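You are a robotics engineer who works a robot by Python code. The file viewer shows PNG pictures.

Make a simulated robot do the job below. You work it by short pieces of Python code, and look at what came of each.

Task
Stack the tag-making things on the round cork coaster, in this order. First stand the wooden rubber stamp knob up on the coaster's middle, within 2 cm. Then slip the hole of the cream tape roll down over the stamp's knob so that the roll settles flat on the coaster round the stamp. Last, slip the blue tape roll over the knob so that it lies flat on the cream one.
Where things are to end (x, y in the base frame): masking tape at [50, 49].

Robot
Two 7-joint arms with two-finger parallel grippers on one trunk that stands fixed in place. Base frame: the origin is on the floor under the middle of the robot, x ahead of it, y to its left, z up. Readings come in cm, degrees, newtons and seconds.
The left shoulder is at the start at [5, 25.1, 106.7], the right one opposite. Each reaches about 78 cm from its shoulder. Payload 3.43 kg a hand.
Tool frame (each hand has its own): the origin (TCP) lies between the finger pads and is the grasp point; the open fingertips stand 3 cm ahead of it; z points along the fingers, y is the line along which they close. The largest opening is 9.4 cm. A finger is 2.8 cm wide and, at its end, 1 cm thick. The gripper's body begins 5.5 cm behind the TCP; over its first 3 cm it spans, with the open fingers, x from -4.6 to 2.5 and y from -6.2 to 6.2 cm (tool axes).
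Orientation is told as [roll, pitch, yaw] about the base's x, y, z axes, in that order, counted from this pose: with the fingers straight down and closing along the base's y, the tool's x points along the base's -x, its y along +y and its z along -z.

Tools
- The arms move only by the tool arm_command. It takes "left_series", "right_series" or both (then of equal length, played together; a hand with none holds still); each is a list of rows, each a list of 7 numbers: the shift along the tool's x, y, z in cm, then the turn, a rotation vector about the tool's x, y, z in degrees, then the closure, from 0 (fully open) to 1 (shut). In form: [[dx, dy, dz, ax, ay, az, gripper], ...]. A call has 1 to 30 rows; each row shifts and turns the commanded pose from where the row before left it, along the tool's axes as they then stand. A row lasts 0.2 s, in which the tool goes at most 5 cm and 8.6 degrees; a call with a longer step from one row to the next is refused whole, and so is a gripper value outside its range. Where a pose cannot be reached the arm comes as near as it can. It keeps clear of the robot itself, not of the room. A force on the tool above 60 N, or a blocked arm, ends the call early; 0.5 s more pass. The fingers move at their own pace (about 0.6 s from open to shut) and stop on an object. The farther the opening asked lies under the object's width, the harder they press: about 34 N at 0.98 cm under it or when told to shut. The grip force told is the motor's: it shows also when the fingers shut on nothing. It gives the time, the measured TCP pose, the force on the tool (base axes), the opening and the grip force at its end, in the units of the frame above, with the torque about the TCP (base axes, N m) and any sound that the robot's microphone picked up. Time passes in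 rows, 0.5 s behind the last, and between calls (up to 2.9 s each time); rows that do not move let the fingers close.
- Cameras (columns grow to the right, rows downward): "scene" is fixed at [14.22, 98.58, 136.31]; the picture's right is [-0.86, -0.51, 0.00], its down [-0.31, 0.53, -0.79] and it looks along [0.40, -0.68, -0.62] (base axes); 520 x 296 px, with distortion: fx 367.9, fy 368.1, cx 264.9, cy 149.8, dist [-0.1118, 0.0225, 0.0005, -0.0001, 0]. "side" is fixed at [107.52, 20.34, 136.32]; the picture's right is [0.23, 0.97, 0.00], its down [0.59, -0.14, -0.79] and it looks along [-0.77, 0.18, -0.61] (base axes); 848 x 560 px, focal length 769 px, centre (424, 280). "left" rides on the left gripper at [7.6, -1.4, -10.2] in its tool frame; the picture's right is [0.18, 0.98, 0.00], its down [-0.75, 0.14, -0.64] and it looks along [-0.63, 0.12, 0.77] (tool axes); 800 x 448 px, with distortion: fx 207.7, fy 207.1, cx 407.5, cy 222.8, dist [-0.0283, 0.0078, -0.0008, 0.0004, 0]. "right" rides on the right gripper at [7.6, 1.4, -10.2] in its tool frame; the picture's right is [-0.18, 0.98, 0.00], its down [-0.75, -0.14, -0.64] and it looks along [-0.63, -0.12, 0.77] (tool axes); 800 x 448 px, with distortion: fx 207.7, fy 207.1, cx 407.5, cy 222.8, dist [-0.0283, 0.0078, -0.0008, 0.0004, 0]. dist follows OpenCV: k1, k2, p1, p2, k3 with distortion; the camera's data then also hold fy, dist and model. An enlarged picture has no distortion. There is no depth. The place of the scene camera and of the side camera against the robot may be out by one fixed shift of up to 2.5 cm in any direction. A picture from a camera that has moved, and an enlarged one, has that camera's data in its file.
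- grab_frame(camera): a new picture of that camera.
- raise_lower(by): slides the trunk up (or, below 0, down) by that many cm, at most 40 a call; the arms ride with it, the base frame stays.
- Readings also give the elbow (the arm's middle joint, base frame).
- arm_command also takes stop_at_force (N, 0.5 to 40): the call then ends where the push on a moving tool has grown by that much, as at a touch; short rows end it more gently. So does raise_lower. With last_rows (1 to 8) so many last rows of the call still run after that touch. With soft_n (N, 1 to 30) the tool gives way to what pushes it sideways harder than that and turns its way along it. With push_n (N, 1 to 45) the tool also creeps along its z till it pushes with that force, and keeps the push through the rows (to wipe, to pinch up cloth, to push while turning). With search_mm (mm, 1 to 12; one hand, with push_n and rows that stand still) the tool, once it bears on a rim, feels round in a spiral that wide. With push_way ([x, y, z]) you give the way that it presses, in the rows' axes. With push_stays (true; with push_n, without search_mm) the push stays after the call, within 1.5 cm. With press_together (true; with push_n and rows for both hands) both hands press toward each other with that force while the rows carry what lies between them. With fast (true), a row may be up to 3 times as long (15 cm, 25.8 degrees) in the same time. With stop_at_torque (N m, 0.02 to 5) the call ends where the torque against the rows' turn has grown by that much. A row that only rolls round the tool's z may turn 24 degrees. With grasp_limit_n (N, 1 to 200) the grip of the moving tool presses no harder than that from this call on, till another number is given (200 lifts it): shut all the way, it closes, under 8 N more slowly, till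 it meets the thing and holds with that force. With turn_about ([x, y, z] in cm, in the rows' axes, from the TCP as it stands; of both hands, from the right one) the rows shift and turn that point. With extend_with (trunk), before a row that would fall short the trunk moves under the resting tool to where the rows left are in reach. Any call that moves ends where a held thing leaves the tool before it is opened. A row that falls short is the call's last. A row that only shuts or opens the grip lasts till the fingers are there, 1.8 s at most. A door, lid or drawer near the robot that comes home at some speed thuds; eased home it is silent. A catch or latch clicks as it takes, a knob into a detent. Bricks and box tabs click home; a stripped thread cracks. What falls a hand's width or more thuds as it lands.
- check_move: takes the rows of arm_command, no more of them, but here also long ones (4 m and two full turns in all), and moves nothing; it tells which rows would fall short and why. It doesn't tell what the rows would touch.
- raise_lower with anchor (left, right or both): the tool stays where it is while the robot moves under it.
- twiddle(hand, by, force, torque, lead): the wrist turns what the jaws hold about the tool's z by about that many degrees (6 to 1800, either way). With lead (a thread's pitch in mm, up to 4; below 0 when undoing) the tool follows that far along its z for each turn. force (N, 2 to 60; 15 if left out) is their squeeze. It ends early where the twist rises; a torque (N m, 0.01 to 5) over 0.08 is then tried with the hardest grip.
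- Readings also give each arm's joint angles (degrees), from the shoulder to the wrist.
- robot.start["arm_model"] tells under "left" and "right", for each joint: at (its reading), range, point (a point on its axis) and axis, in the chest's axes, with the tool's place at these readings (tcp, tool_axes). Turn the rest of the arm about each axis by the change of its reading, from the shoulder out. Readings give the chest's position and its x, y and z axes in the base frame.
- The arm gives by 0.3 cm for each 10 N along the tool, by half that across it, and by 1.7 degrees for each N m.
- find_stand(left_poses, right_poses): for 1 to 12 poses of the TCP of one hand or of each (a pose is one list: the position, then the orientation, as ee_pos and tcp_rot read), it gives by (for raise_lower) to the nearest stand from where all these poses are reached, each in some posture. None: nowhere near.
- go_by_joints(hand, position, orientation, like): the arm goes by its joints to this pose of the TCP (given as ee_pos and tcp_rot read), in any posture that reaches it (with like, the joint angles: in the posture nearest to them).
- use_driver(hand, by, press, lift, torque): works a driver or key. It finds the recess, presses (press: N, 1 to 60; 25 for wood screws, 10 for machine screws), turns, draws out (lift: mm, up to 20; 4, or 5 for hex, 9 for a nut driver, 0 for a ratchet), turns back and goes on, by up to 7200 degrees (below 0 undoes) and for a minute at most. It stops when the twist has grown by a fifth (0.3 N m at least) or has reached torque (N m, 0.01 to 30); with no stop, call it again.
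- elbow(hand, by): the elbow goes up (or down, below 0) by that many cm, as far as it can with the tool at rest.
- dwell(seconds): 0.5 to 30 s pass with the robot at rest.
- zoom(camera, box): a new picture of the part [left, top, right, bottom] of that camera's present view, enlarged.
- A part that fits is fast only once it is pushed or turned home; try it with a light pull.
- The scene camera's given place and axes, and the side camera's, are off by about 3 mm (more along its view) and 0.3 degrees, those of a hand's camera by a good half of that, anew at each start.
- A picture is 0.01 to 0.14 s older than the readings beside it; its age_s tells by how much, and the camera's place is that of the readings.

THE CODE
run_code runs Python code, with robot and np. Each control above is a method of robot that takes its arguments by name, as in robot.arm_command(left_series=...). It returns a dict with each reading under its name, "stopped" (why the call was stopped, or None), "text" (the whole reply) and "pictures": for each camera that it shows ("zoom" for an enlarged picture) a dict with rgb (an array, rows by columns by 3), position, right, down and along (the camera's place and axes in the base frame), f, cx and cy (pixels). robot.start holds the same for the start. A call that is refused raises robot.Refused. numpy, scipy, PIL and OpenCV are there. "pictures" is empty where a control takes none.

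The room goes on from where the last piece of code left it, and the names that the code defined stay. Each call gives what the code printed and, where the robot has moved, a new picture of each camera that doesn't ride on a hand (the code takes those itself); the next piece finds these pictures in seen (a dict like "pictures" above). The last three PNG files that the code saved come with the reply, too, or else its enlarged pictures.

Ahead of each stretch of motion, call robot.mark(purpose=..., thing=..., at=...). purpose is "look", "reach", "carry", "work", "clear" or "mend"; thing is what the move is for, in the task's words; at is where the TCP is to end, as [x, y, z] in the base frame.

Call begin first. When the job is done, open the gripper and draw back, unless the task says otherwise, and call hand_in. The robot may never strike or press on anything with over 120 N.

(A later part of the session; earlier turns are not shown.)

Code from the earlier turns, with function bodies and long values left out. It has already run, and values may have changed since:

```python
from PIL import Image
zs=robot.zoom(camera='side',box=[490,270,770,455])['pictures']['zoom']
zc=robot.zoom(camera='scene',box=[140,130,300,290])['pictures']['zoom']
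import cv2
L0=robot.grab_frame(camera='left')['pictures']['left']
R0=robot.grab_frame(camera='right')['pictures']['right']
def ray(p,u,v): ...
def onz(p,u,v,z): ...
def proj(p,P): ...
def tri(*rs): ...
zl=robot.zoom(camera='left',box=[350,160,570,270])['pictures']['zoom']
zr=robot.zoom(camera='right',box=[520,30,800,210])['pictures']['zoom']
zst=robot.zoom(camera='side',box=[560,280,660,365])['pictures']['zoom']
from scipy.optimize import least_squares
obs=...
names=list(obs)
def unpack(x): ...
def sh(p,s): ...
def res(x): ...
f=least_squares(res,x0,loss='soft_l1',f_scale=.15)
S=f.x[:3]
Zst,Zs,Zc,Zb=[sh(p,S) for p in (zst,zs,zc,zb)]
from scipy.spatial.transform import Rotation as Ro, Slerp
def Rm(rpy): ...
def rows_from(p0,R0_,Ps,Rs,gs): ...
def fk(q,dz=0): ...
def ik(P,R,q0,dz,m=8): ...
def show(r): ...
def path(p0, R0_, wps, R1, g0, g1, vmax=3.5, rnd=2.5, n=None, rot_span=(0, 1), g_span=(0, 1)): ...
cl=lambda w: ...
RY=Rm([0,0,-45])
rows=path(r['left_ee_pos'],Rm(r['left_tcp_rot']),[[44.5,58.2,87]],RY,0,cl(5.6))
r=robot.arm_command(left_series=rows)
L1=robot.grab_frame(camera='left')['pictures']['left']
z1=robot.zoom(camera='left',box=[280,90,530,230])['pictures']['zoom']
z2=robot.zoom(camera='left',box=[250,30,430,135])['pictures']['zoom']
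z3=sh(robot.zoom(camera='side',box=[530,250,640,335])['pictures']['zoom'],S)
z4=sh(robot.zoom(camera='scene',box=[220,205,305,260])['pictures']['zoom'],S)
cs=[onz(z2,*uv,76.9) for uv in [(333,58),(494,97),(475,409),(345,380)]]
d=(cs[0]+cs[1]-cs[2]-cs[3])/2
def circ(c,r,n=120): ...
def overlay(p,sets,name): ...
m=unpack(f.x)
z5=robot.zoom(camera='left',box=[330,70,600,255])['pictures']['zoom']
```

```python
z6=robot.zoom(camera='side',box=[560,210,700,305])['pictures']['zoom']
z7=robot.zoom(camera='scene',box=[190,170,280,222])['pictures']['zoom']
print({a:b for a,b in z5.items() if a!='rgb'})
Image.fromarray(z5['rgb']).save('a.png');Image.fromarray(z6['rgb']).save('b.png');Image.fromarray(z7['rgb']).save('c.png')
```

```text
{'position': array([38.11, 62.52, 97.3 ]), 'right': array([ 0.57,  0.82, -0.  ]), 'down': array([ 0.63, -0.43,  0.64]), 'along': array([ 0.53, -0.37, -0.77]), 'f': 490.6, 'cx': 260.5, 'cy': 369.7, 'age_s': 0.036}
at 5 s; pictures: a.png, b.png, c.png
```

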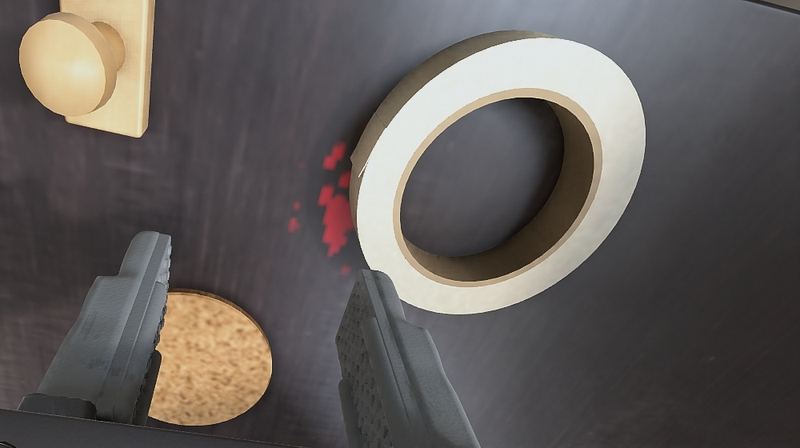

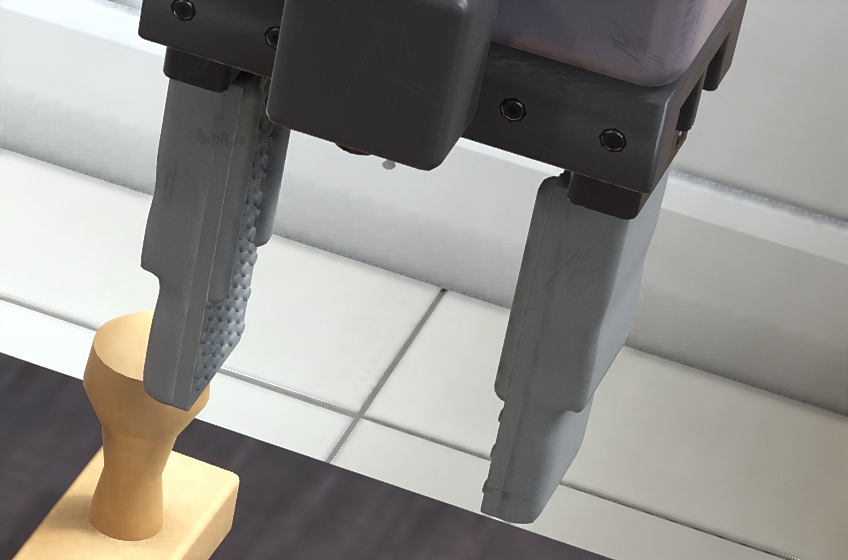

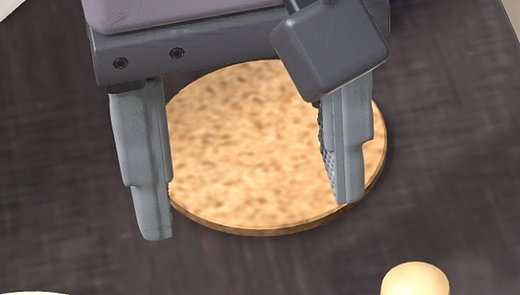

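```python
z3r,z4r=sh(z3,-S),sh(z4,-S)
camid=lambda p:'side' if abs(p['position'][0]-107.52)<.01 else 'scene' if abs(p['position'][0]-14.22)<.01 else 'right' if p['position'][1]<15 else 'left'
CI={'side':0,'scene':1,'left':2,'right':3}
def cal(p,c):
    k=camid(p);e=c[3+6*CI[k]:9+6*CI[k]]
    M=np.stack([p['right'],p['down'],p['along']],1)
    q=dict(p);q['position']=p['position']+M@e[:3]+(c[:3] if k in('side','scene') else 0)
    M=M@Ro.from_rotvec(e[3:],degrees=True).as_matrix();q['right'],q['down'],q['along']=M.T
    return q
obs2={k:[(p,pts) for p,_,pts in v] for k,v in obs.items()}
obs2['cream_out'].append((z5,[(357,220),(450,314),(646,130),(555,38),(585,256),(430,85)]))
obs2['cream_in'].append((z5,[(401,213),(470,282),(594,160),(530,97)]))
obs2['coaster'].append((z5,[(272,362),(190,425),(185,293),(250,410)]))
pobs=[[(zst,(447,120)),(zc,(289,149)),(zl,(597,203)),(zr,(740,119))],
[(z2,(338,286)),(z4r,(259,85))],
[(z2,(475,407)),(z3r,(398,422)),(z4r,(210,116))],[(z2,(494,98)),(z3r,(514,267)),(z4r,(234,226))],[(z2,(346,380)),(z3r,(255,369))],[(z2,(334,59)),(z4r,(312,212))],
[(z5,(294,224)),(zst,(476,476)),(z4r,(64,132))],[(z5,(297,206)),(zst,(492,446)),(z4r,(69,151))],[(z5,(344,270)),(zs,(450,308))]]
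tcp1=np.array(r['left_ee_pos']);R1=Rm(r['left_tcp_rot'])
def res2(x):
    c=x[:27];m=unpack(np.r_[0,0,0,x[27:41]]);out=[]
    for n in names:
        ce,rad=m[n]
        for p,pts in obs2[n]:
            q=cal(p,c)
            for u,v in pts: out.append((np.linalg.norm(onz(q,u,v,ce[2])[:2]-ce[:2])-rad)/.1)
    for i,ob in enumerate(pobs):
        K=x[41+3*i:44+3*i]
        for p,uv in ob:
            o,d=ray(cal(p,c),*uv);out+=list(np.cross(K-o,d)/.08)
    out+=list(c[3:]/np.array([.3,.3,.5,.3,.3,.3]*2+[.17]*12))
    return np.array(out)
x0=np.r_[S,np.zeros(24),f.x[3:17],np.concatenate([tri(*[ray(p,*uv) for p,uv in ob])[0] for ob in pobs])]
g=least_squares(res2,x0,loss='soft_l1',f_scale=2)
C=g.x[:27];m=unpack(np.r_[0,0,0,g.x[27:41]])
print(C[:3],C[3:].reshape(4,6),m,g.x[41:].reshape(-1,3),np.std(g.fun),np.abs(g.fun).max(),sep='\n')
tips=np.array([tcp1+R1@[x,s*y,3] for s in(-1,1) for y in (2.825,3.825) for x in(-.7,.7)])
overlay(cal(z6,C),[tips],'b.png');overlay(cal(z7,C),[tips],'c.png');overlay(cal(z5,C),[tips]+[circ(*m[k]) for k in m],'a.png')
```

```text
[-1.54 -0.19  1.44]
[[ 0.65  0.07  1.2  -0.07  0.09 -0.22]
 [ 0.19 -0.67  0.69 -0.43 -0.36  0.02]
 [ 0.25 -0.04 -0.09 -0.21 -0.02  0.1 ]
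 [ 0.28 -0.17 -0.08  0.06  0.19 -0.  ]]
{'coaster': (array([50.16, 48.97, 76.28]), np.float64(4.9067354278249535)), 'blue_out': (array([55.58, 36.3 , 78.15]), np.float64(5.520834870946805)), 'blue_in': (array([55.58, 36.3 , 78.15]), np.float64(3.7192287425318624)), 'cream_out': (array([49.33, 66.09, 78.35]), np.float64(5.428912885513469)), 'cream_in': (array([49.33, 66.09, 78.35]), np.float64(3.663432333465867))}
[[44.08 57.82 82.17]
 [37.26 57.91 83.88]
 [40.78 55.97 77.57]
 [37.17 59.89 77.65]
 [38.08 54.14 77.06]
 [34.7  58.42 78.81]
 [46.55 58.49 75.9 ]
 [45.86 59.1  75.86]
 [50.1  59.36 75.92]]
1.6631955247169106
10.373893094283067
at 5 s; pictures: b.png, c.png, a.png
```

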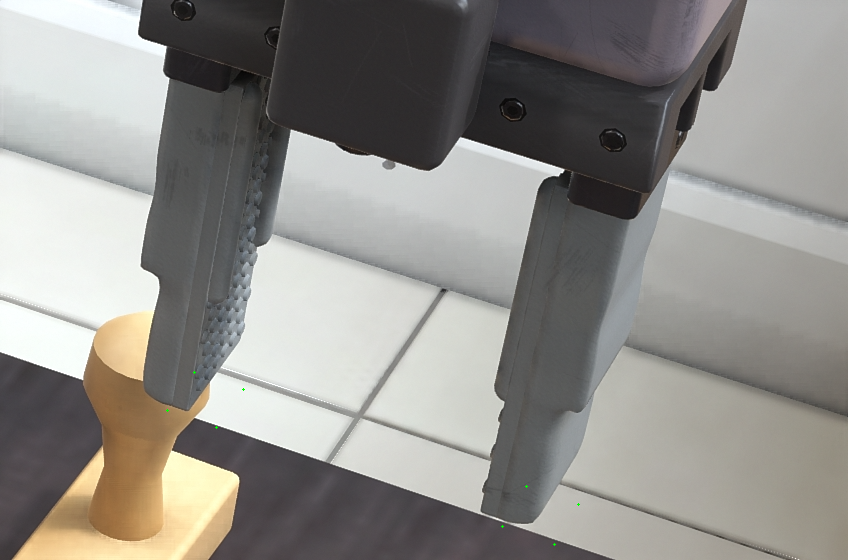

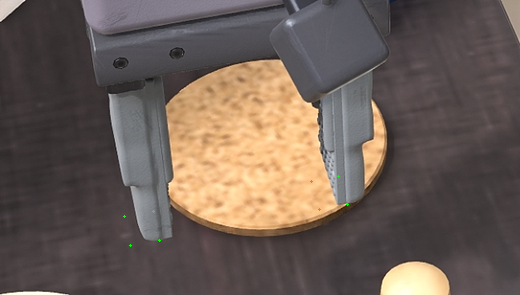

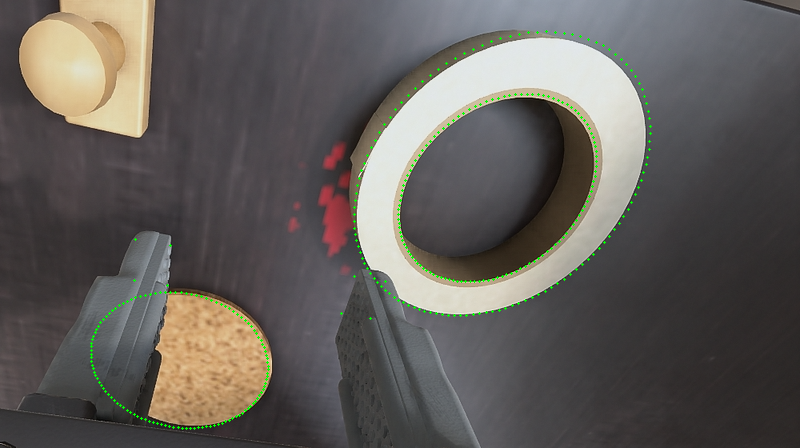

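```python
np.set_printoptions(precision=3,suppress=True)
for z in (L1,z1,z2,z5): print({a:b for a,b in z.items() if a!='rgb'})
print(onz(L1,357,125,76.9),onz(z1,247,116,76.9),onz(z2,475,408,76.9),onz(z5,140,137,76.9))
print(onz(L1,422,161,75.05),onz(z1,452,232,75.05),onz(z5,294,224,75.05),onz(Zst,476,476,75.05),onz(z4,64,132,75.05),onz(zr,551,208,75.05))
print(onz(z3,398,422,76.9),onz(z4,210,116,76.9))
m1=unpack(f.x)
overlay(L1,[tips]+[circ(*m1[k],n=50) for k in m1],'a.png')
overlay(sh(z6,S),[tips],'b.png');overlay(sh(z7,S),[tips],'c.png')
```

```text
{'position': array([38.11, 62.52, 97.3 ]), 'right': array([ 0.566,  0.825, -0.004]), 'down': array([ 0.633, -0.431,  0.643]), 'along': array([ 0.529, -0.367, -0.766]), 'f': 207.7, 'cx': 407.5, 'cy': 222.8, 'fy': 207.1, 'dist': array([-0.028,  0.008, -0.001,  0.   ,  0.   ]), 'model': 'radial', 'age_s': 0.036}
{'position': array([38.11, 62.52, 97.3 ]), 'right': array([ 0.566,  0.825, -0.004]), 'down': array([ 0.633, -0.431,  0.643]), 'along': array([ 0.529, -0.367, -0.766]), 'f': 651.9, 'cx': 408.4, 'cy': 424.9, 'age_s': 0.036}
{'position': array([38.11, 62.52, 97.3 ]), 'right': array([ 0.566,  0.825, -0.004]), 'down': array([ 0.633, -0.431,  0.643]), 'along': array([ 0.529, -0.367, -0.766]), 'f': 850.0, 'cx': 683.6, 'cy': 809.6, 'age_s': 0.036}
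{'position': array([38.11, 62.52, 97.3 ]), 'right': array([ 0.566,  0.825, -0.004]), 'down': array([ 0.633, -0.431,  0.643]), 'along': array([ 0.529, -0.367, -0.766]), 'f': 490.6, 'cx': 260.5, 'cy': 369.7, 'age_s': 0.036}
[39.811 55.579 76.9  ] [39.802 55.52  76.9  ] [39.843 55.537 76.9  ] [39.817 55.557 76.9  ]
[46.909 58.331 75.05 ] [46.932 58.234 75.05 ] [46.928 58.274 75.05 ] [46.837 58.707 75.05 ] [47.049 58.798 75.05 ] [50.691 59.95  75.05 ]
[41.253 56.124 76.9  ] [41.501 56.367 76.9  ]
at 5 s; pictures: a.png, b.png, c.png
```

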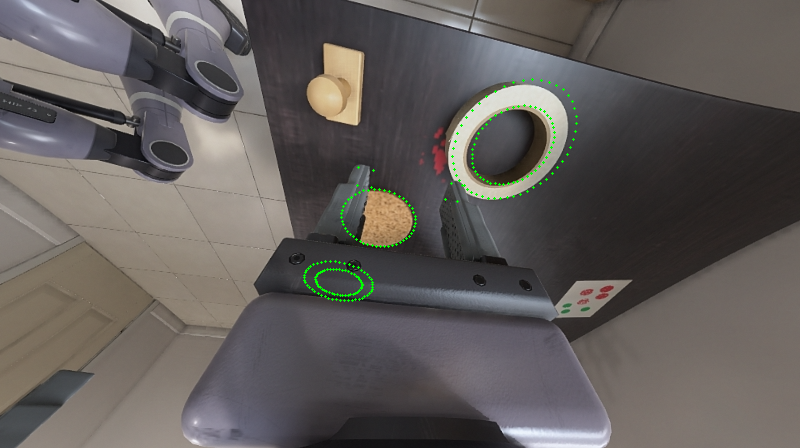

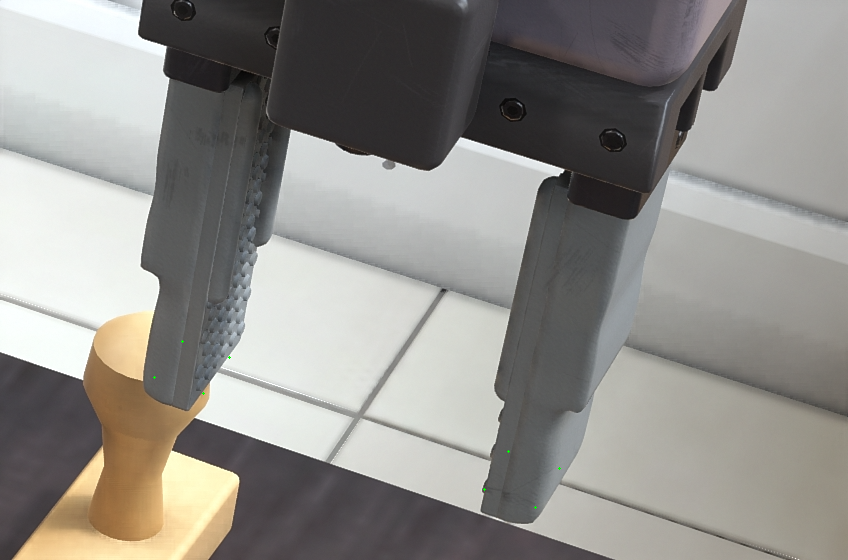

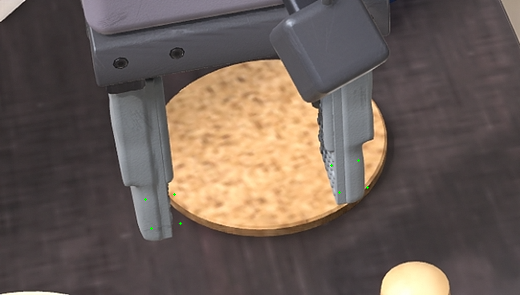

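```python
def warp(p,z,x0=22,x1=72,y0=35,y1=85,s=10):
    X,Y=np.meshgrid(np.arange(x0,x1,1/s),np.arange(y1,y0,-1/s))
    uv=proj(p,np.stack([X.ravel(),Y.ravel(),np.full(X.size,z)],1)).reshape(*X.shape,2).astype(np.float32)
    im=cv2.remap(p['rgb'],uv[...,0],uv[...,1],cv2.INTER_CUBIC)
    for x in range(int(np.ceil(x0/5))*5,x1,5): cv2.line(im,((x-x0)*s,0),((x-x0)*s,9999),(0,160,160),1);cv2.putText(im,str(x),((x-x0)*s+2,12),0,.4,(255,255,0))
    for y in range(int(np.ceil(y0/5))*5,y1,5): cv2.line(im,(0,(y1-y)*s),(9999,(y1-y)*s),(0,160,160),1);cv2.putText(im,str(y),(2,(y1-y)*s-2),0,.4,(255,255,0))
    return im
sd=robot.grab_frame(camera='side')['pictures']['side'];sc=robot.grab_frame(camera='scene')['pictures']['scene']
L2=robot.grab_frame(camera='left')['pictures']['left'];R2=robot.grab_frame(camera='right')['pictures']['right']
W=[warp(p,75.05) for p in (L2,sh(sd,S),sh(sc,S),L0,R0,R2)]
Image.fromarray(np.vstack([np.hstack(W[:3]),np.hstack(W[3:])])).save('w.png')
```

```text
at 5 s; pictures: w.png
```

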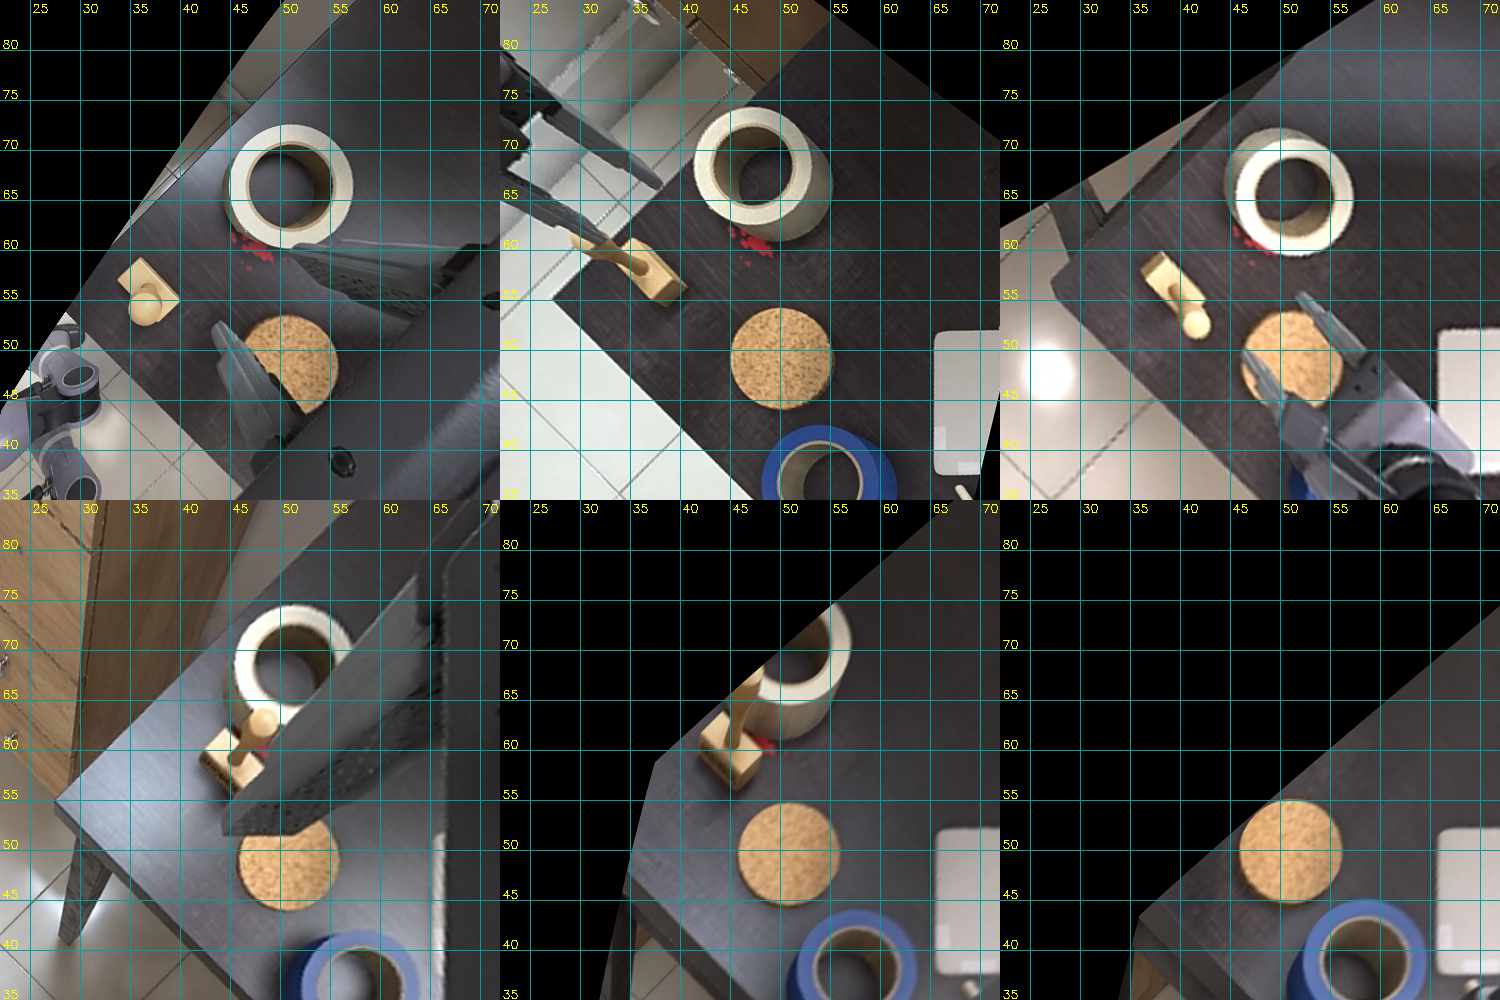

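```python
print([p['age_s'] for p in (L2,sd,sc)])
r=robot.dwell(seconds=1.0);show(r)
L3=robot.grab_frame(camera='left')['pictures']['left'];Image.fromarray(L3['rgb']).save('L3.png')
z2=robot.zoom(camera='left',box=[240,10,440,130])['pictures']['zoom'];Image.fromarray(z2['rgb']).save('a.png')
z3r=robot.zoom(camera='side',box=[515,240,635,330])['pictures']['zoom'];Image.fromarray(z3r['rgb']).save('b.png')
```

```text
[0.036, 0.105, 0.121]
stopped None {'clock': 5.7, 'left_ee_pos': [44.52, 58.33, 86.96], 'left_tcp_rot': [-0.2, 0.0, -45.0], 'left_wrist_force': [0.8, 0.4, -0.5], 'left_mean force': [0.19, 0.03, -0.12], 'left_torque': [-0.02, 0.02, 0.0], 'left_gripper_width': 5.65, 'left_finger_force': 0.1, 'left_joint angles': [-41.4, 120.1, 31.0, 59.7, 116.3, -89.5, -57.4], 'left_elbow': [16.46, 50.59, 105.4], 'chest position': [0.13, -0.02, 94.76]}
at 6 s; pictures: scene, side, L3.png, a.png, b.png
```

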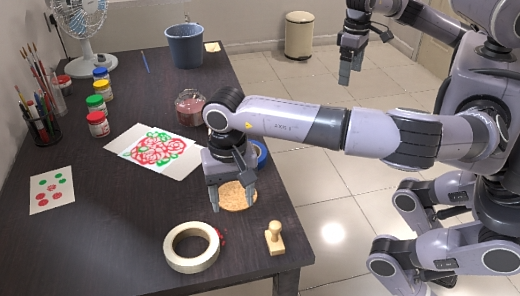

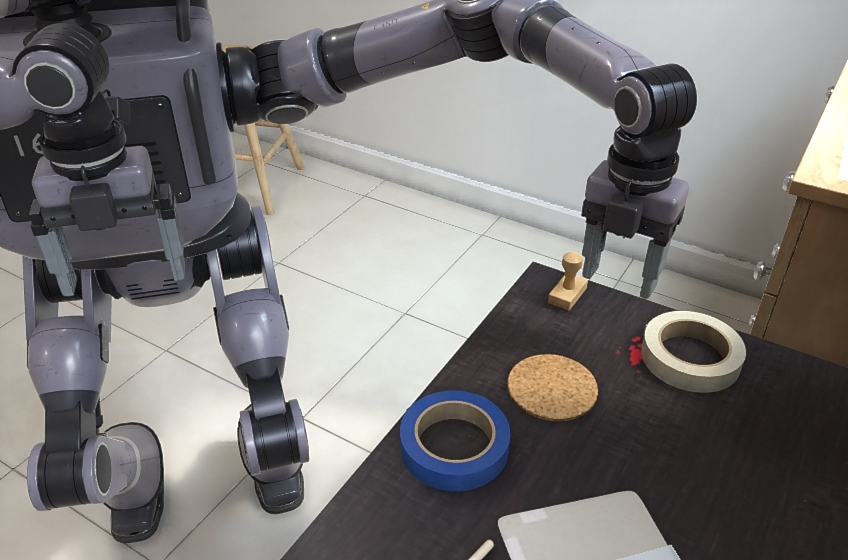

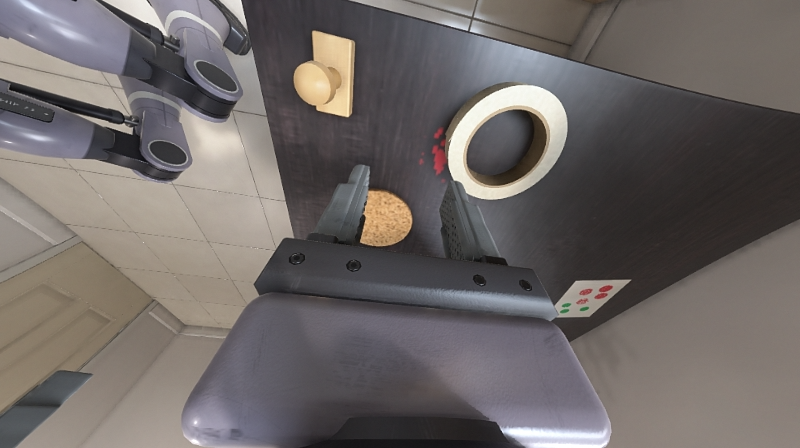

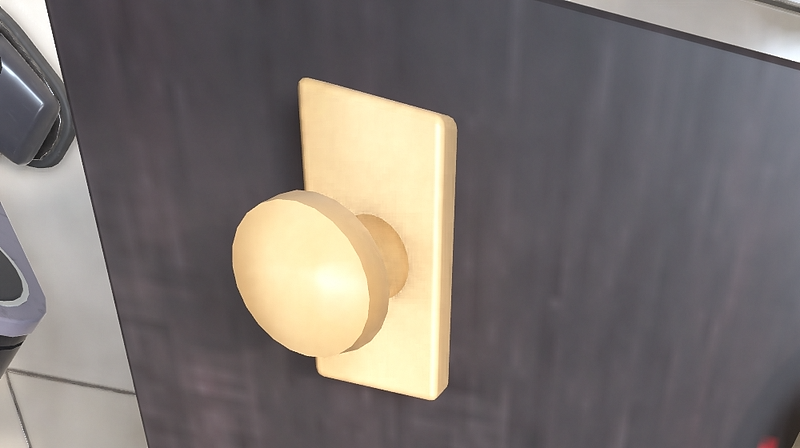

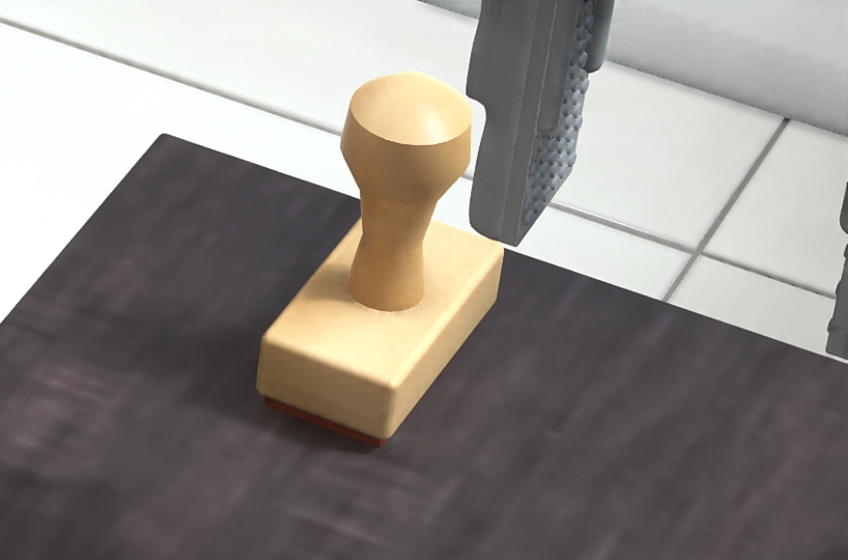

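```python
pobs=[pobs[0],[(z2,(298,281)),(z3r,(411,103))],[(z2,(435,399)),(z3r,(394,386))],[(z2,(441,117)),(z3r,(502,247))],[(z2,(318,373)),(z3r,(263,338))]]+pobs[-3:]
x0=np.r_[S,np.zeros(24),f.x[3:17],np.concatenate([tri(*[ray(p,*uv) for p,uv in ob])[0] for ob in pobs])]
g=least_squares(res2,x0,loss='soft_l1',f_scale=2)
C=g.x[:27];m=unpack(np.r_[0,0,0,g.x[27:41]])
np.set_printoptions(precision=2)
print(C[:3],C[3:].reshape(4,6),m,g.x[41:].reshape(-1,3),np.std(g.fun),np.abs(g.fun).max(),sep='\n')
zt=g.x[41:].reshape(-1,3)[2:5,2].mean()
cs=[onz(cal(z2,C),*uv,zt) for uv in [(299,77),(441,116),(435,400),(317,374)]]
print(cs,np.mean(cs,0))
d=(cs[0]+cs[1]-cs[2]-cs[3])/2;print('long',np.linalg.norm(d),np.degrees(np.arctan2(d[1],d[0])))
overlay(cal(z6,C),[tips],'b.png');overlay(cal(z7,C),[tips],'c.png');overlay(cal(z5,C),[tips]+[circ(*m[k]) for k in m],'a.png')
```

```text
[-1.06  0.    0.48]
[[ 0.08 -0.13  0.57  0.05  0.15 -0.16]
 [-0.1  -0.14  0.49  0.1   0.05  0.14]
 [ 0.01 -0.07 -0.38  0.1  -0.12 -0.1 ]
 [-0.07 -0.18  0.06  0.04 -0.05 -0.12]]
{'coaster': (array([50.39, 48.79, 75.57]), np.float64(4.937511825184666)), 'blue_out': (array([55.88, 36.02, 77.48]), np.float64(5.57165139079373)), 'blue_in': (array([55.88, 36.02, 77.48]), np.float64(3.7634370221599927)), 'cream_out': (array([49.48, 66.17, 77.58]), np.float64(5.575413714823099)), 'cream_in': (array([49.48, 66.17, 77.58]), np.float64(3.7770934045244857))}
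[[44.25 57.9  81.45]
 [35.63 56.48 81.48]
 [38.59 55.52 76.81]
 [34.79 59.45 76.75]
 [36.52 53.53 76.79]
 [46.71 58.39 75.12]
 [46.03 59.01 75.09]
 [50.23 59.25 75.11]]
0.6641399864625244
5.154385865222384
[array([32.73, 57.52, 76.78]), array([34.8 , 59.48, 76.78]), array([38.62, 55.51, 76.78]), array([36.52, 53.49, 76.78])] [35.67 56.5  76.78]
long 5.5213672255138135 133.58208299643016
at 6 s; pictures: b.png, c.png, a.png
```

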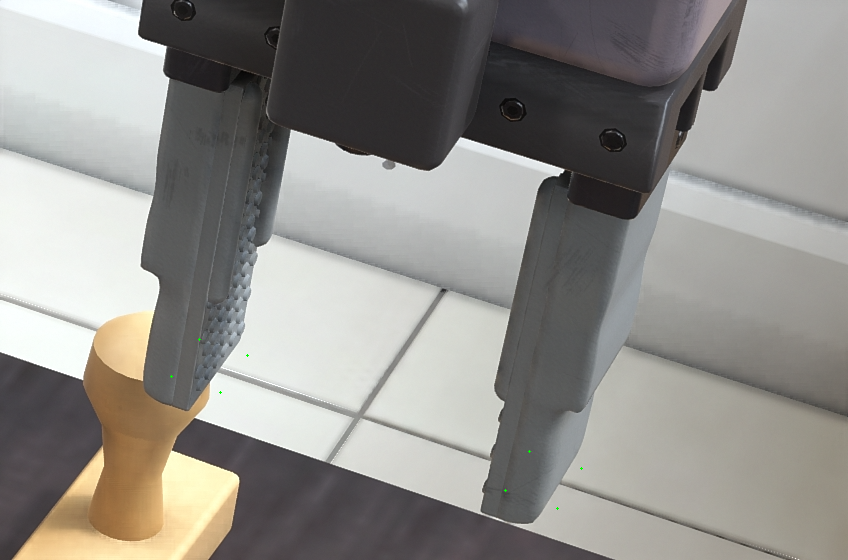

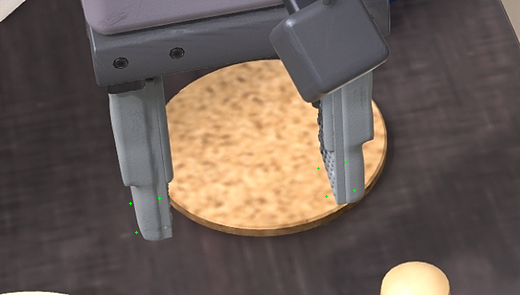

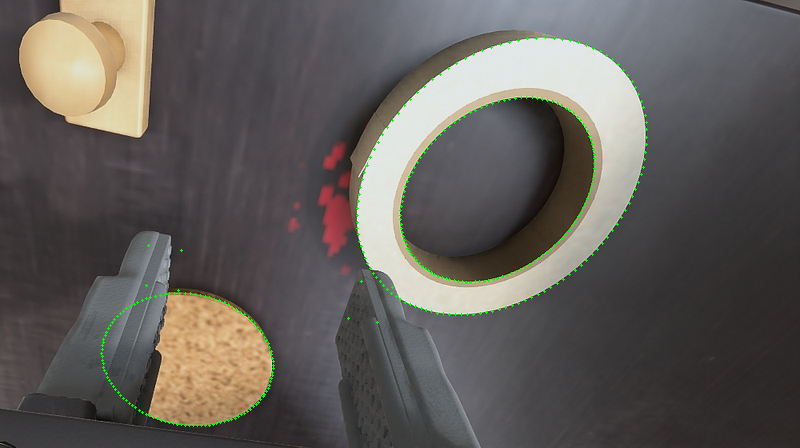

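```python
ST=np.array([35.8,56.65,81.0])
RS=Rm([0,0,-45])
robot.mark(purpose='reach',thing='wooden rubber stamp',at=ST.tolist())
rows=path(r['left_ee_pos'],Rm(r['left_tcp_rot']),[[ST[0],ST[1],87],ST],RS,cl(5.6),cl(5.6),vmax=2.6,rnd=2.2)
print(robot.check_move(left_series=rows)['text'])
r=robot.arm_command(left_series=rows);show(r)
za=robot.zoom(camera='left',box=[300,120,520,245])['pictures']['zoom'];Image.fromarray(za['rgb']).save('a.png')
zb2=robot.zoom(camera='side',box=[495,215,655,325])['pictures']['zoom'];Image.fromarray(zb2['rgb']).save('b.png')
```

```text
every row is in reach
stopped None {'clock': 7.8, 'left_ee_pos': [35.66, 56.52, 81.0], 'left_tcp_rot': [0.2, -0.1, -45.0], 'left_wrist_force': [-0.4, 0.1, 0.1], 'left_torque': [-0.01, -0.04, -0.01], 'left_gripper_width': 5.65, 'left_finger_force': 0.0, 'left_joint angles': [-11.6, 91.2, 20.3, 90.2, 91.1, -98.4, -44.4], 'left_elbow': [7.15, 55.05, 95.47], "left joints allow a turn about the tool's z of": [120.0, -210.0], 'chest position': [0.13, -0.01, 94.76]}
at 8 s; pictures: scene, side, a.png, b.png
```

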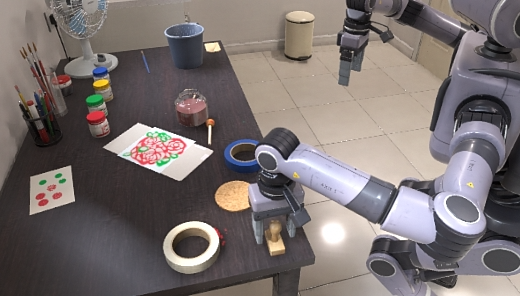

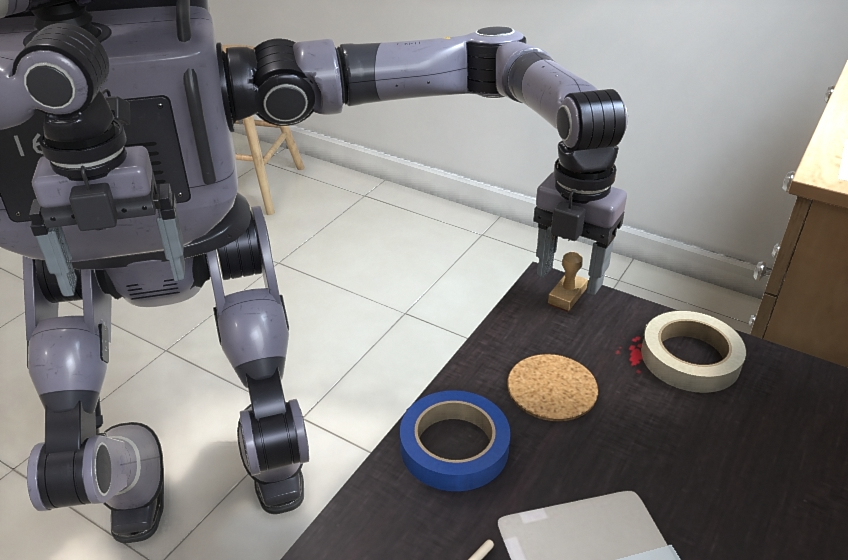

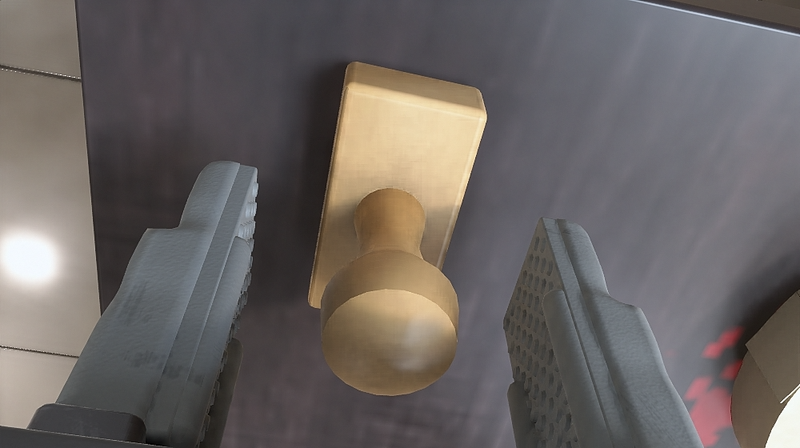

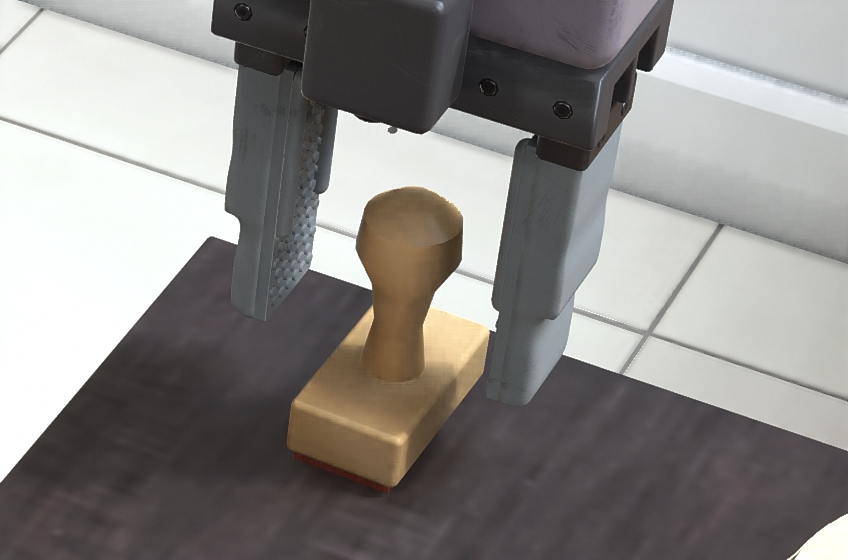

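```python
r=robot.arm_command(left_series=[[0,0.15,0,0,0,0,1],[0,0,0,0,0,0,1],[0,0,0,0,0,0,1],[0,0,0,0,0,0,1]],grasp_limit_n=18);show(r)
if 2.0<r['left_gripper_width']<3.0:
    CO=np.array([50.5,48.9])
    robot.mark(purpose='carry',thing='wooden rubber stamp',at=[50.5,48.9,81.45])
    p=np.array(r['left_ee_pos'])
    rows=path(p,Rm(r['left_tcp_rot']),[p+[0,0,4],[*CO,85],[*CO,82.2]],RS,1,1,vmax=3,rnd=2)
    print(robot.check_move(left_series=rows)['text'])
    r=robot.arm_command(left_series=rows);show(r)
za=robot.zoom(camera='left',box=[290,100,530,245])['pictures']['zoom'];Image.fromarray(za['rgb']).save('a.png')
zb2=robot.zoom(camera='side',box=[475,305,645,425])['pictures']['zoom'];Image.fromarray(zb2['rgb']).save('b.png')
```

```text
stopped None {'clock': 9.0, 'left_ee_pos': [35.98, 56.71, 81.04], 'left_tcp_rot': [0.3, 0.0, -45.0], 'left_wrist_force': [0.2, -1.1, 0.2], 'left_mean force': [-0.01, 0.03, 0.06], 'left_torque': [0.02, -0.05, 0.0], 'left_gripper_width': 3.25, 'left_finger_force': 0.1, 'left_joint angles': [-12.1, 92.1, 20.0, 89.7, 91.8, -97.6, -44.6], 'left_elbow': [7.27, 54.91, 95.83], "left joints allow a turn about the tool's z of": [120.0, -210.0], 'chest position': [0.13, -0.02, 94.76]}
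at 9 s; pictures: scene, side, a.png, b.png
```

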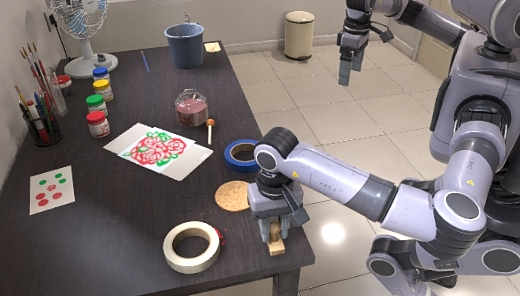

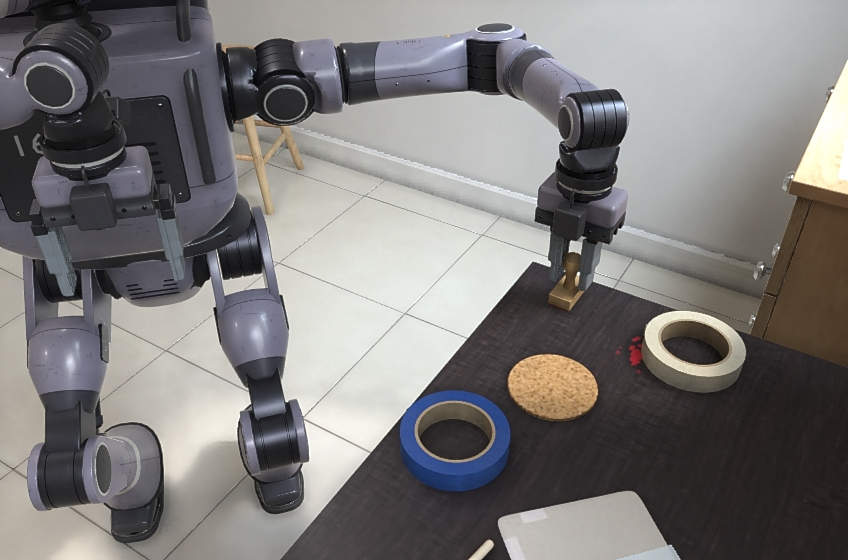

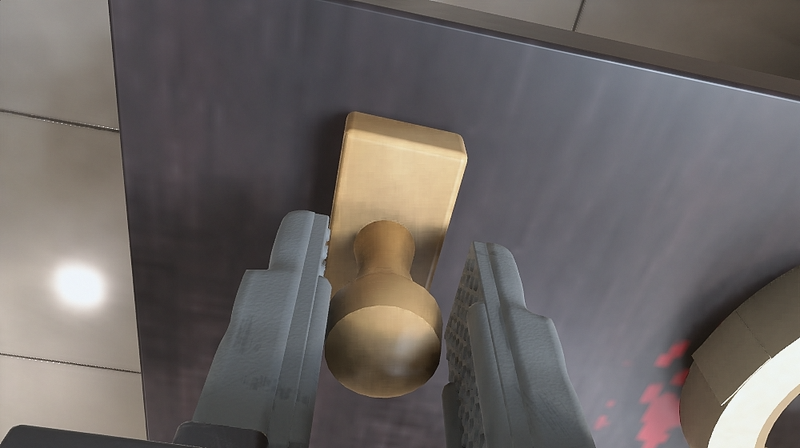

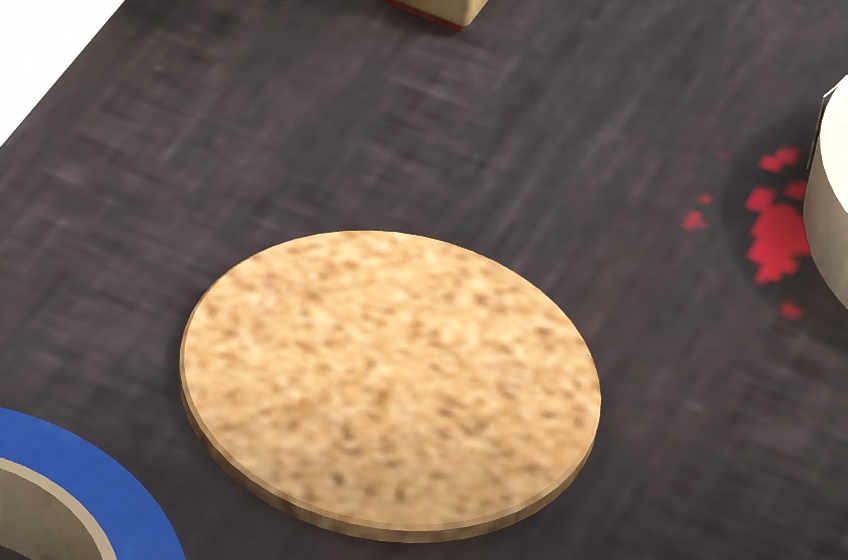

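```python
r=robot.arm_command(left_series=[[0,0,0,0,0,0,1]]*2);show(r)
if 2.0<r['left_gripper_width']<3.0 and r['left_finger_force']>8:
    CO=np.array([50.5,48.9])
    robot.mark(purpose='carry',thing='wooden rubber stamp',at=[50.5,48.9,81.45])
    p=np.array(r['left_ee_pos']);zg=p[2]
    rows=path(p,Rm(r['left_tcp_rot']),[p+[0,0,4],[*CO,85],[*CO,82.2]],RS,1,1,vmax=3,rnd=2)
    print(robot.check_move(left_series=rows)['text'])
    r=robot.arm_command(left_series=rows);show(r)
za=robot.zoom(camera='left',box=[290,100,530,245])['pictures']['zoom'];Image.fromarray(za['rgb']).save('a.png')
zb2=robot.zoom(camera='side',box=[475,305,645,425])['pictures']['zoom'];Image.fromarray(zb2['rgb']).save('b.png')
```

```text
stopped None {'clock': 9.8, 'left_ee_pos': [35.98, 56.72, 81.05], 'left_tcp_rot': [0.3, 0.0, -45.0], 'left_wrist_force': [-0.6, 0.4, 0.0], 'left_mean force': [-0.3, -0.12, -0.04], 'left_torque': [-0.02, -0.01, 0.0], 'left_gripper_width': 2.5, 'left_finger_force': 15.5, 'left_joint angles': [-12.1, 92.1, 20.0, 89.7, 91.8, -97.6, -44.6], 'left_elbow': [7.27, 54.91, 95.83], "left joints allow a turn about the tool's z of": [120.0, -210.0], 'chest position': [0.13, -0.02, 94.76]}
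every row is in reach
stopped None {'clock': 12.6, 'left_ee_pos': [50.23, 48.94, 81.91], 'left_tcp_rot': [-0.1, -0.1, -45.0], 'left_wrist_force': [-0.2, -0.1, -0.1], 'left_torque': [-0.05, 0.02, -0.03], 'left_gripper_width': 2.5, 'left_finger_force': 15.8, 'left_joint angles': [-52.3, 130.0, 33.5, 65.0, 122.6, -78.6, -45.1], 'left_elbow': [21.98, 47.32, 105.65], "left joints allow a turn about the tool's z of": [130.0, -230.0], 'chest position': [0.13, -0.02, 94.76]}
at 13 s; pictures: scene, side, a.png, b.png
```

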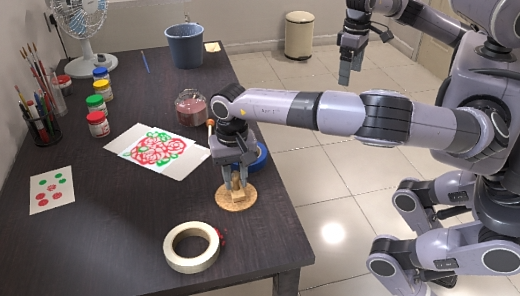

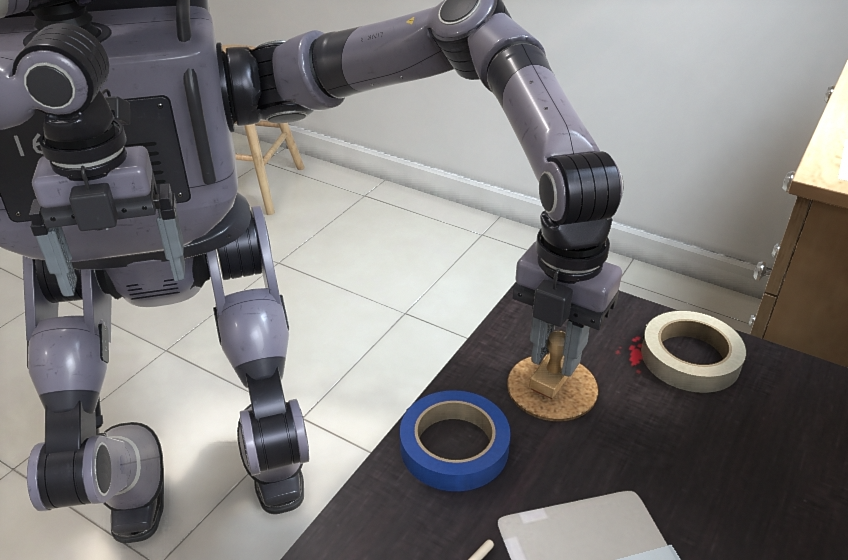

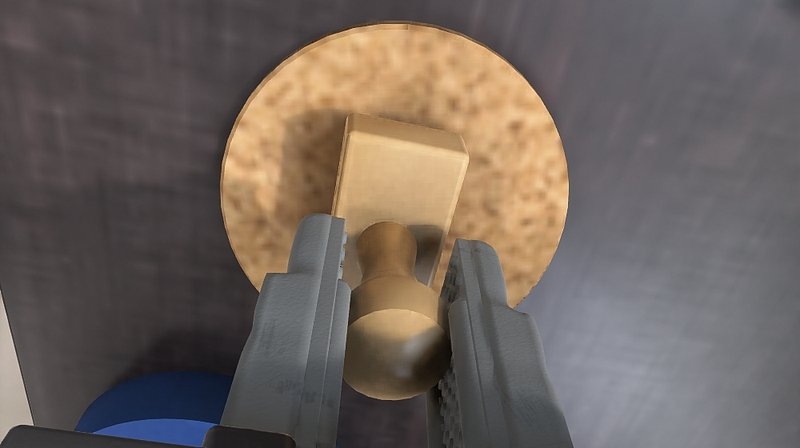

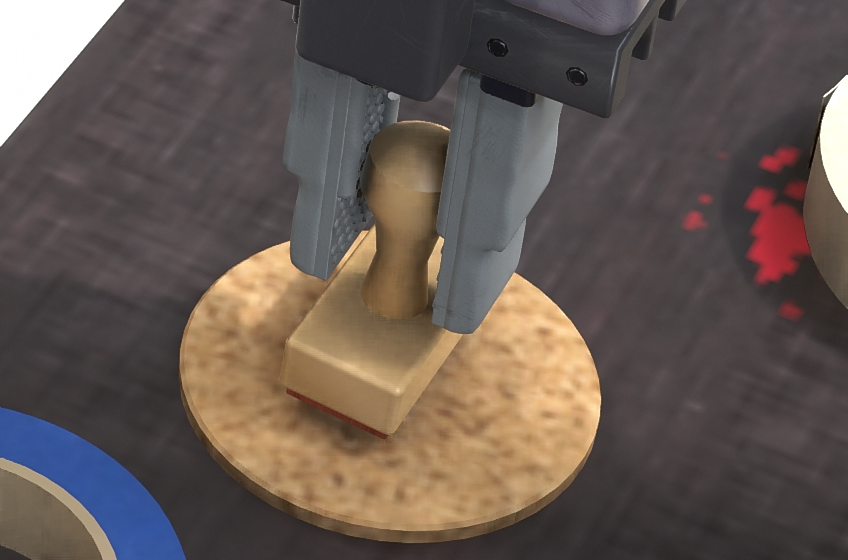

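```python
def fitc(p,pts,z,rad=None):
    P=np.array([onz(p,u,v,z)[:2] for u,v in pts])
    s=least_squares(lambda x:np.linalg.norm(P-x[:2],axis=1)-(rad or x[2]),np.r_[P.mean(0),4]);return s.x,np.std(s.fun).round(3)
A,B=cal(za,C),cal(zb2,C)
print('coaster hand',fitc(A,[(223,190),(390,25),(568,190),(520,303),(255,285),(270,78),(520,76)],75.55))
print('coaster side',fitc(B,[(184,355),(360,231),(601,395),(420,530)],75.55))
print('stamp near corners hand',onz(A,349,131,77.64),onz(A,469,154,77.64))
print('stamp side',onz(B,286,341,77.64),onz(B,397,392,77.64),onz(B,397,298,77.64))
```

```text
coaster hand (array([50.43, 48.85,  4.92]), np.float64(0.012))
coaster side (array([50.4 , 48.83,  4.93]), np.float64(0.019))
stamp near corners hand [47.22 49.74 77.64] [49.25 51.77 77.64]
stamp side [50.75 45.87 77.64] [52.89 47.78 77.64] [50.   48.89 77.64]
at 13 s; pictures: none, as the robot has not moved
```

```python
def row(d,g,R=RS): return [*map(float,R.T@np.array(d,float)),0,0,0,g]
r=robot.arm_command(left_series=[row([.38,.03,-.1],1)]+[row([0,0,-.15],1)]*4,stop_at_force=3);show(r)
zb2=robot.zoom(camera='side',box=[475,305,645,425])['pictures']['zoom'];Image.fromarray(zb2['rgb']).save('b.png')
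```

```text
stopped stopped in row 5 (left hand): the force on the tool changed by as much as was asked; the commanded pose now lies on the row's line, as far along as the tool got {'clock': 14.3, 'left_ee_pos': [50.69, 48.85, 81.58], 'left_tcp_rot': [-0.1, -0.2, -45.0], 'left_wrist_force': [0.1, 0.4, -0.5], 'left_torque': [0.0, 0.02, 0.0], 'left_gripper_width': 2.5, 'left_finger_force': 16.1, 'left_joint angles': [-53.6, 130.7, 34.0, 63.5, 123.0, -78.4, -45.7], 'left_elbow': [21.99, 47.09, 105.38], "left joints allow a turn about the tool's z of": [130.0, -230.0], 'chest position': [0.13, -0.02, 94.76]}
at 14 s; pictures: scene, side, b.png
```

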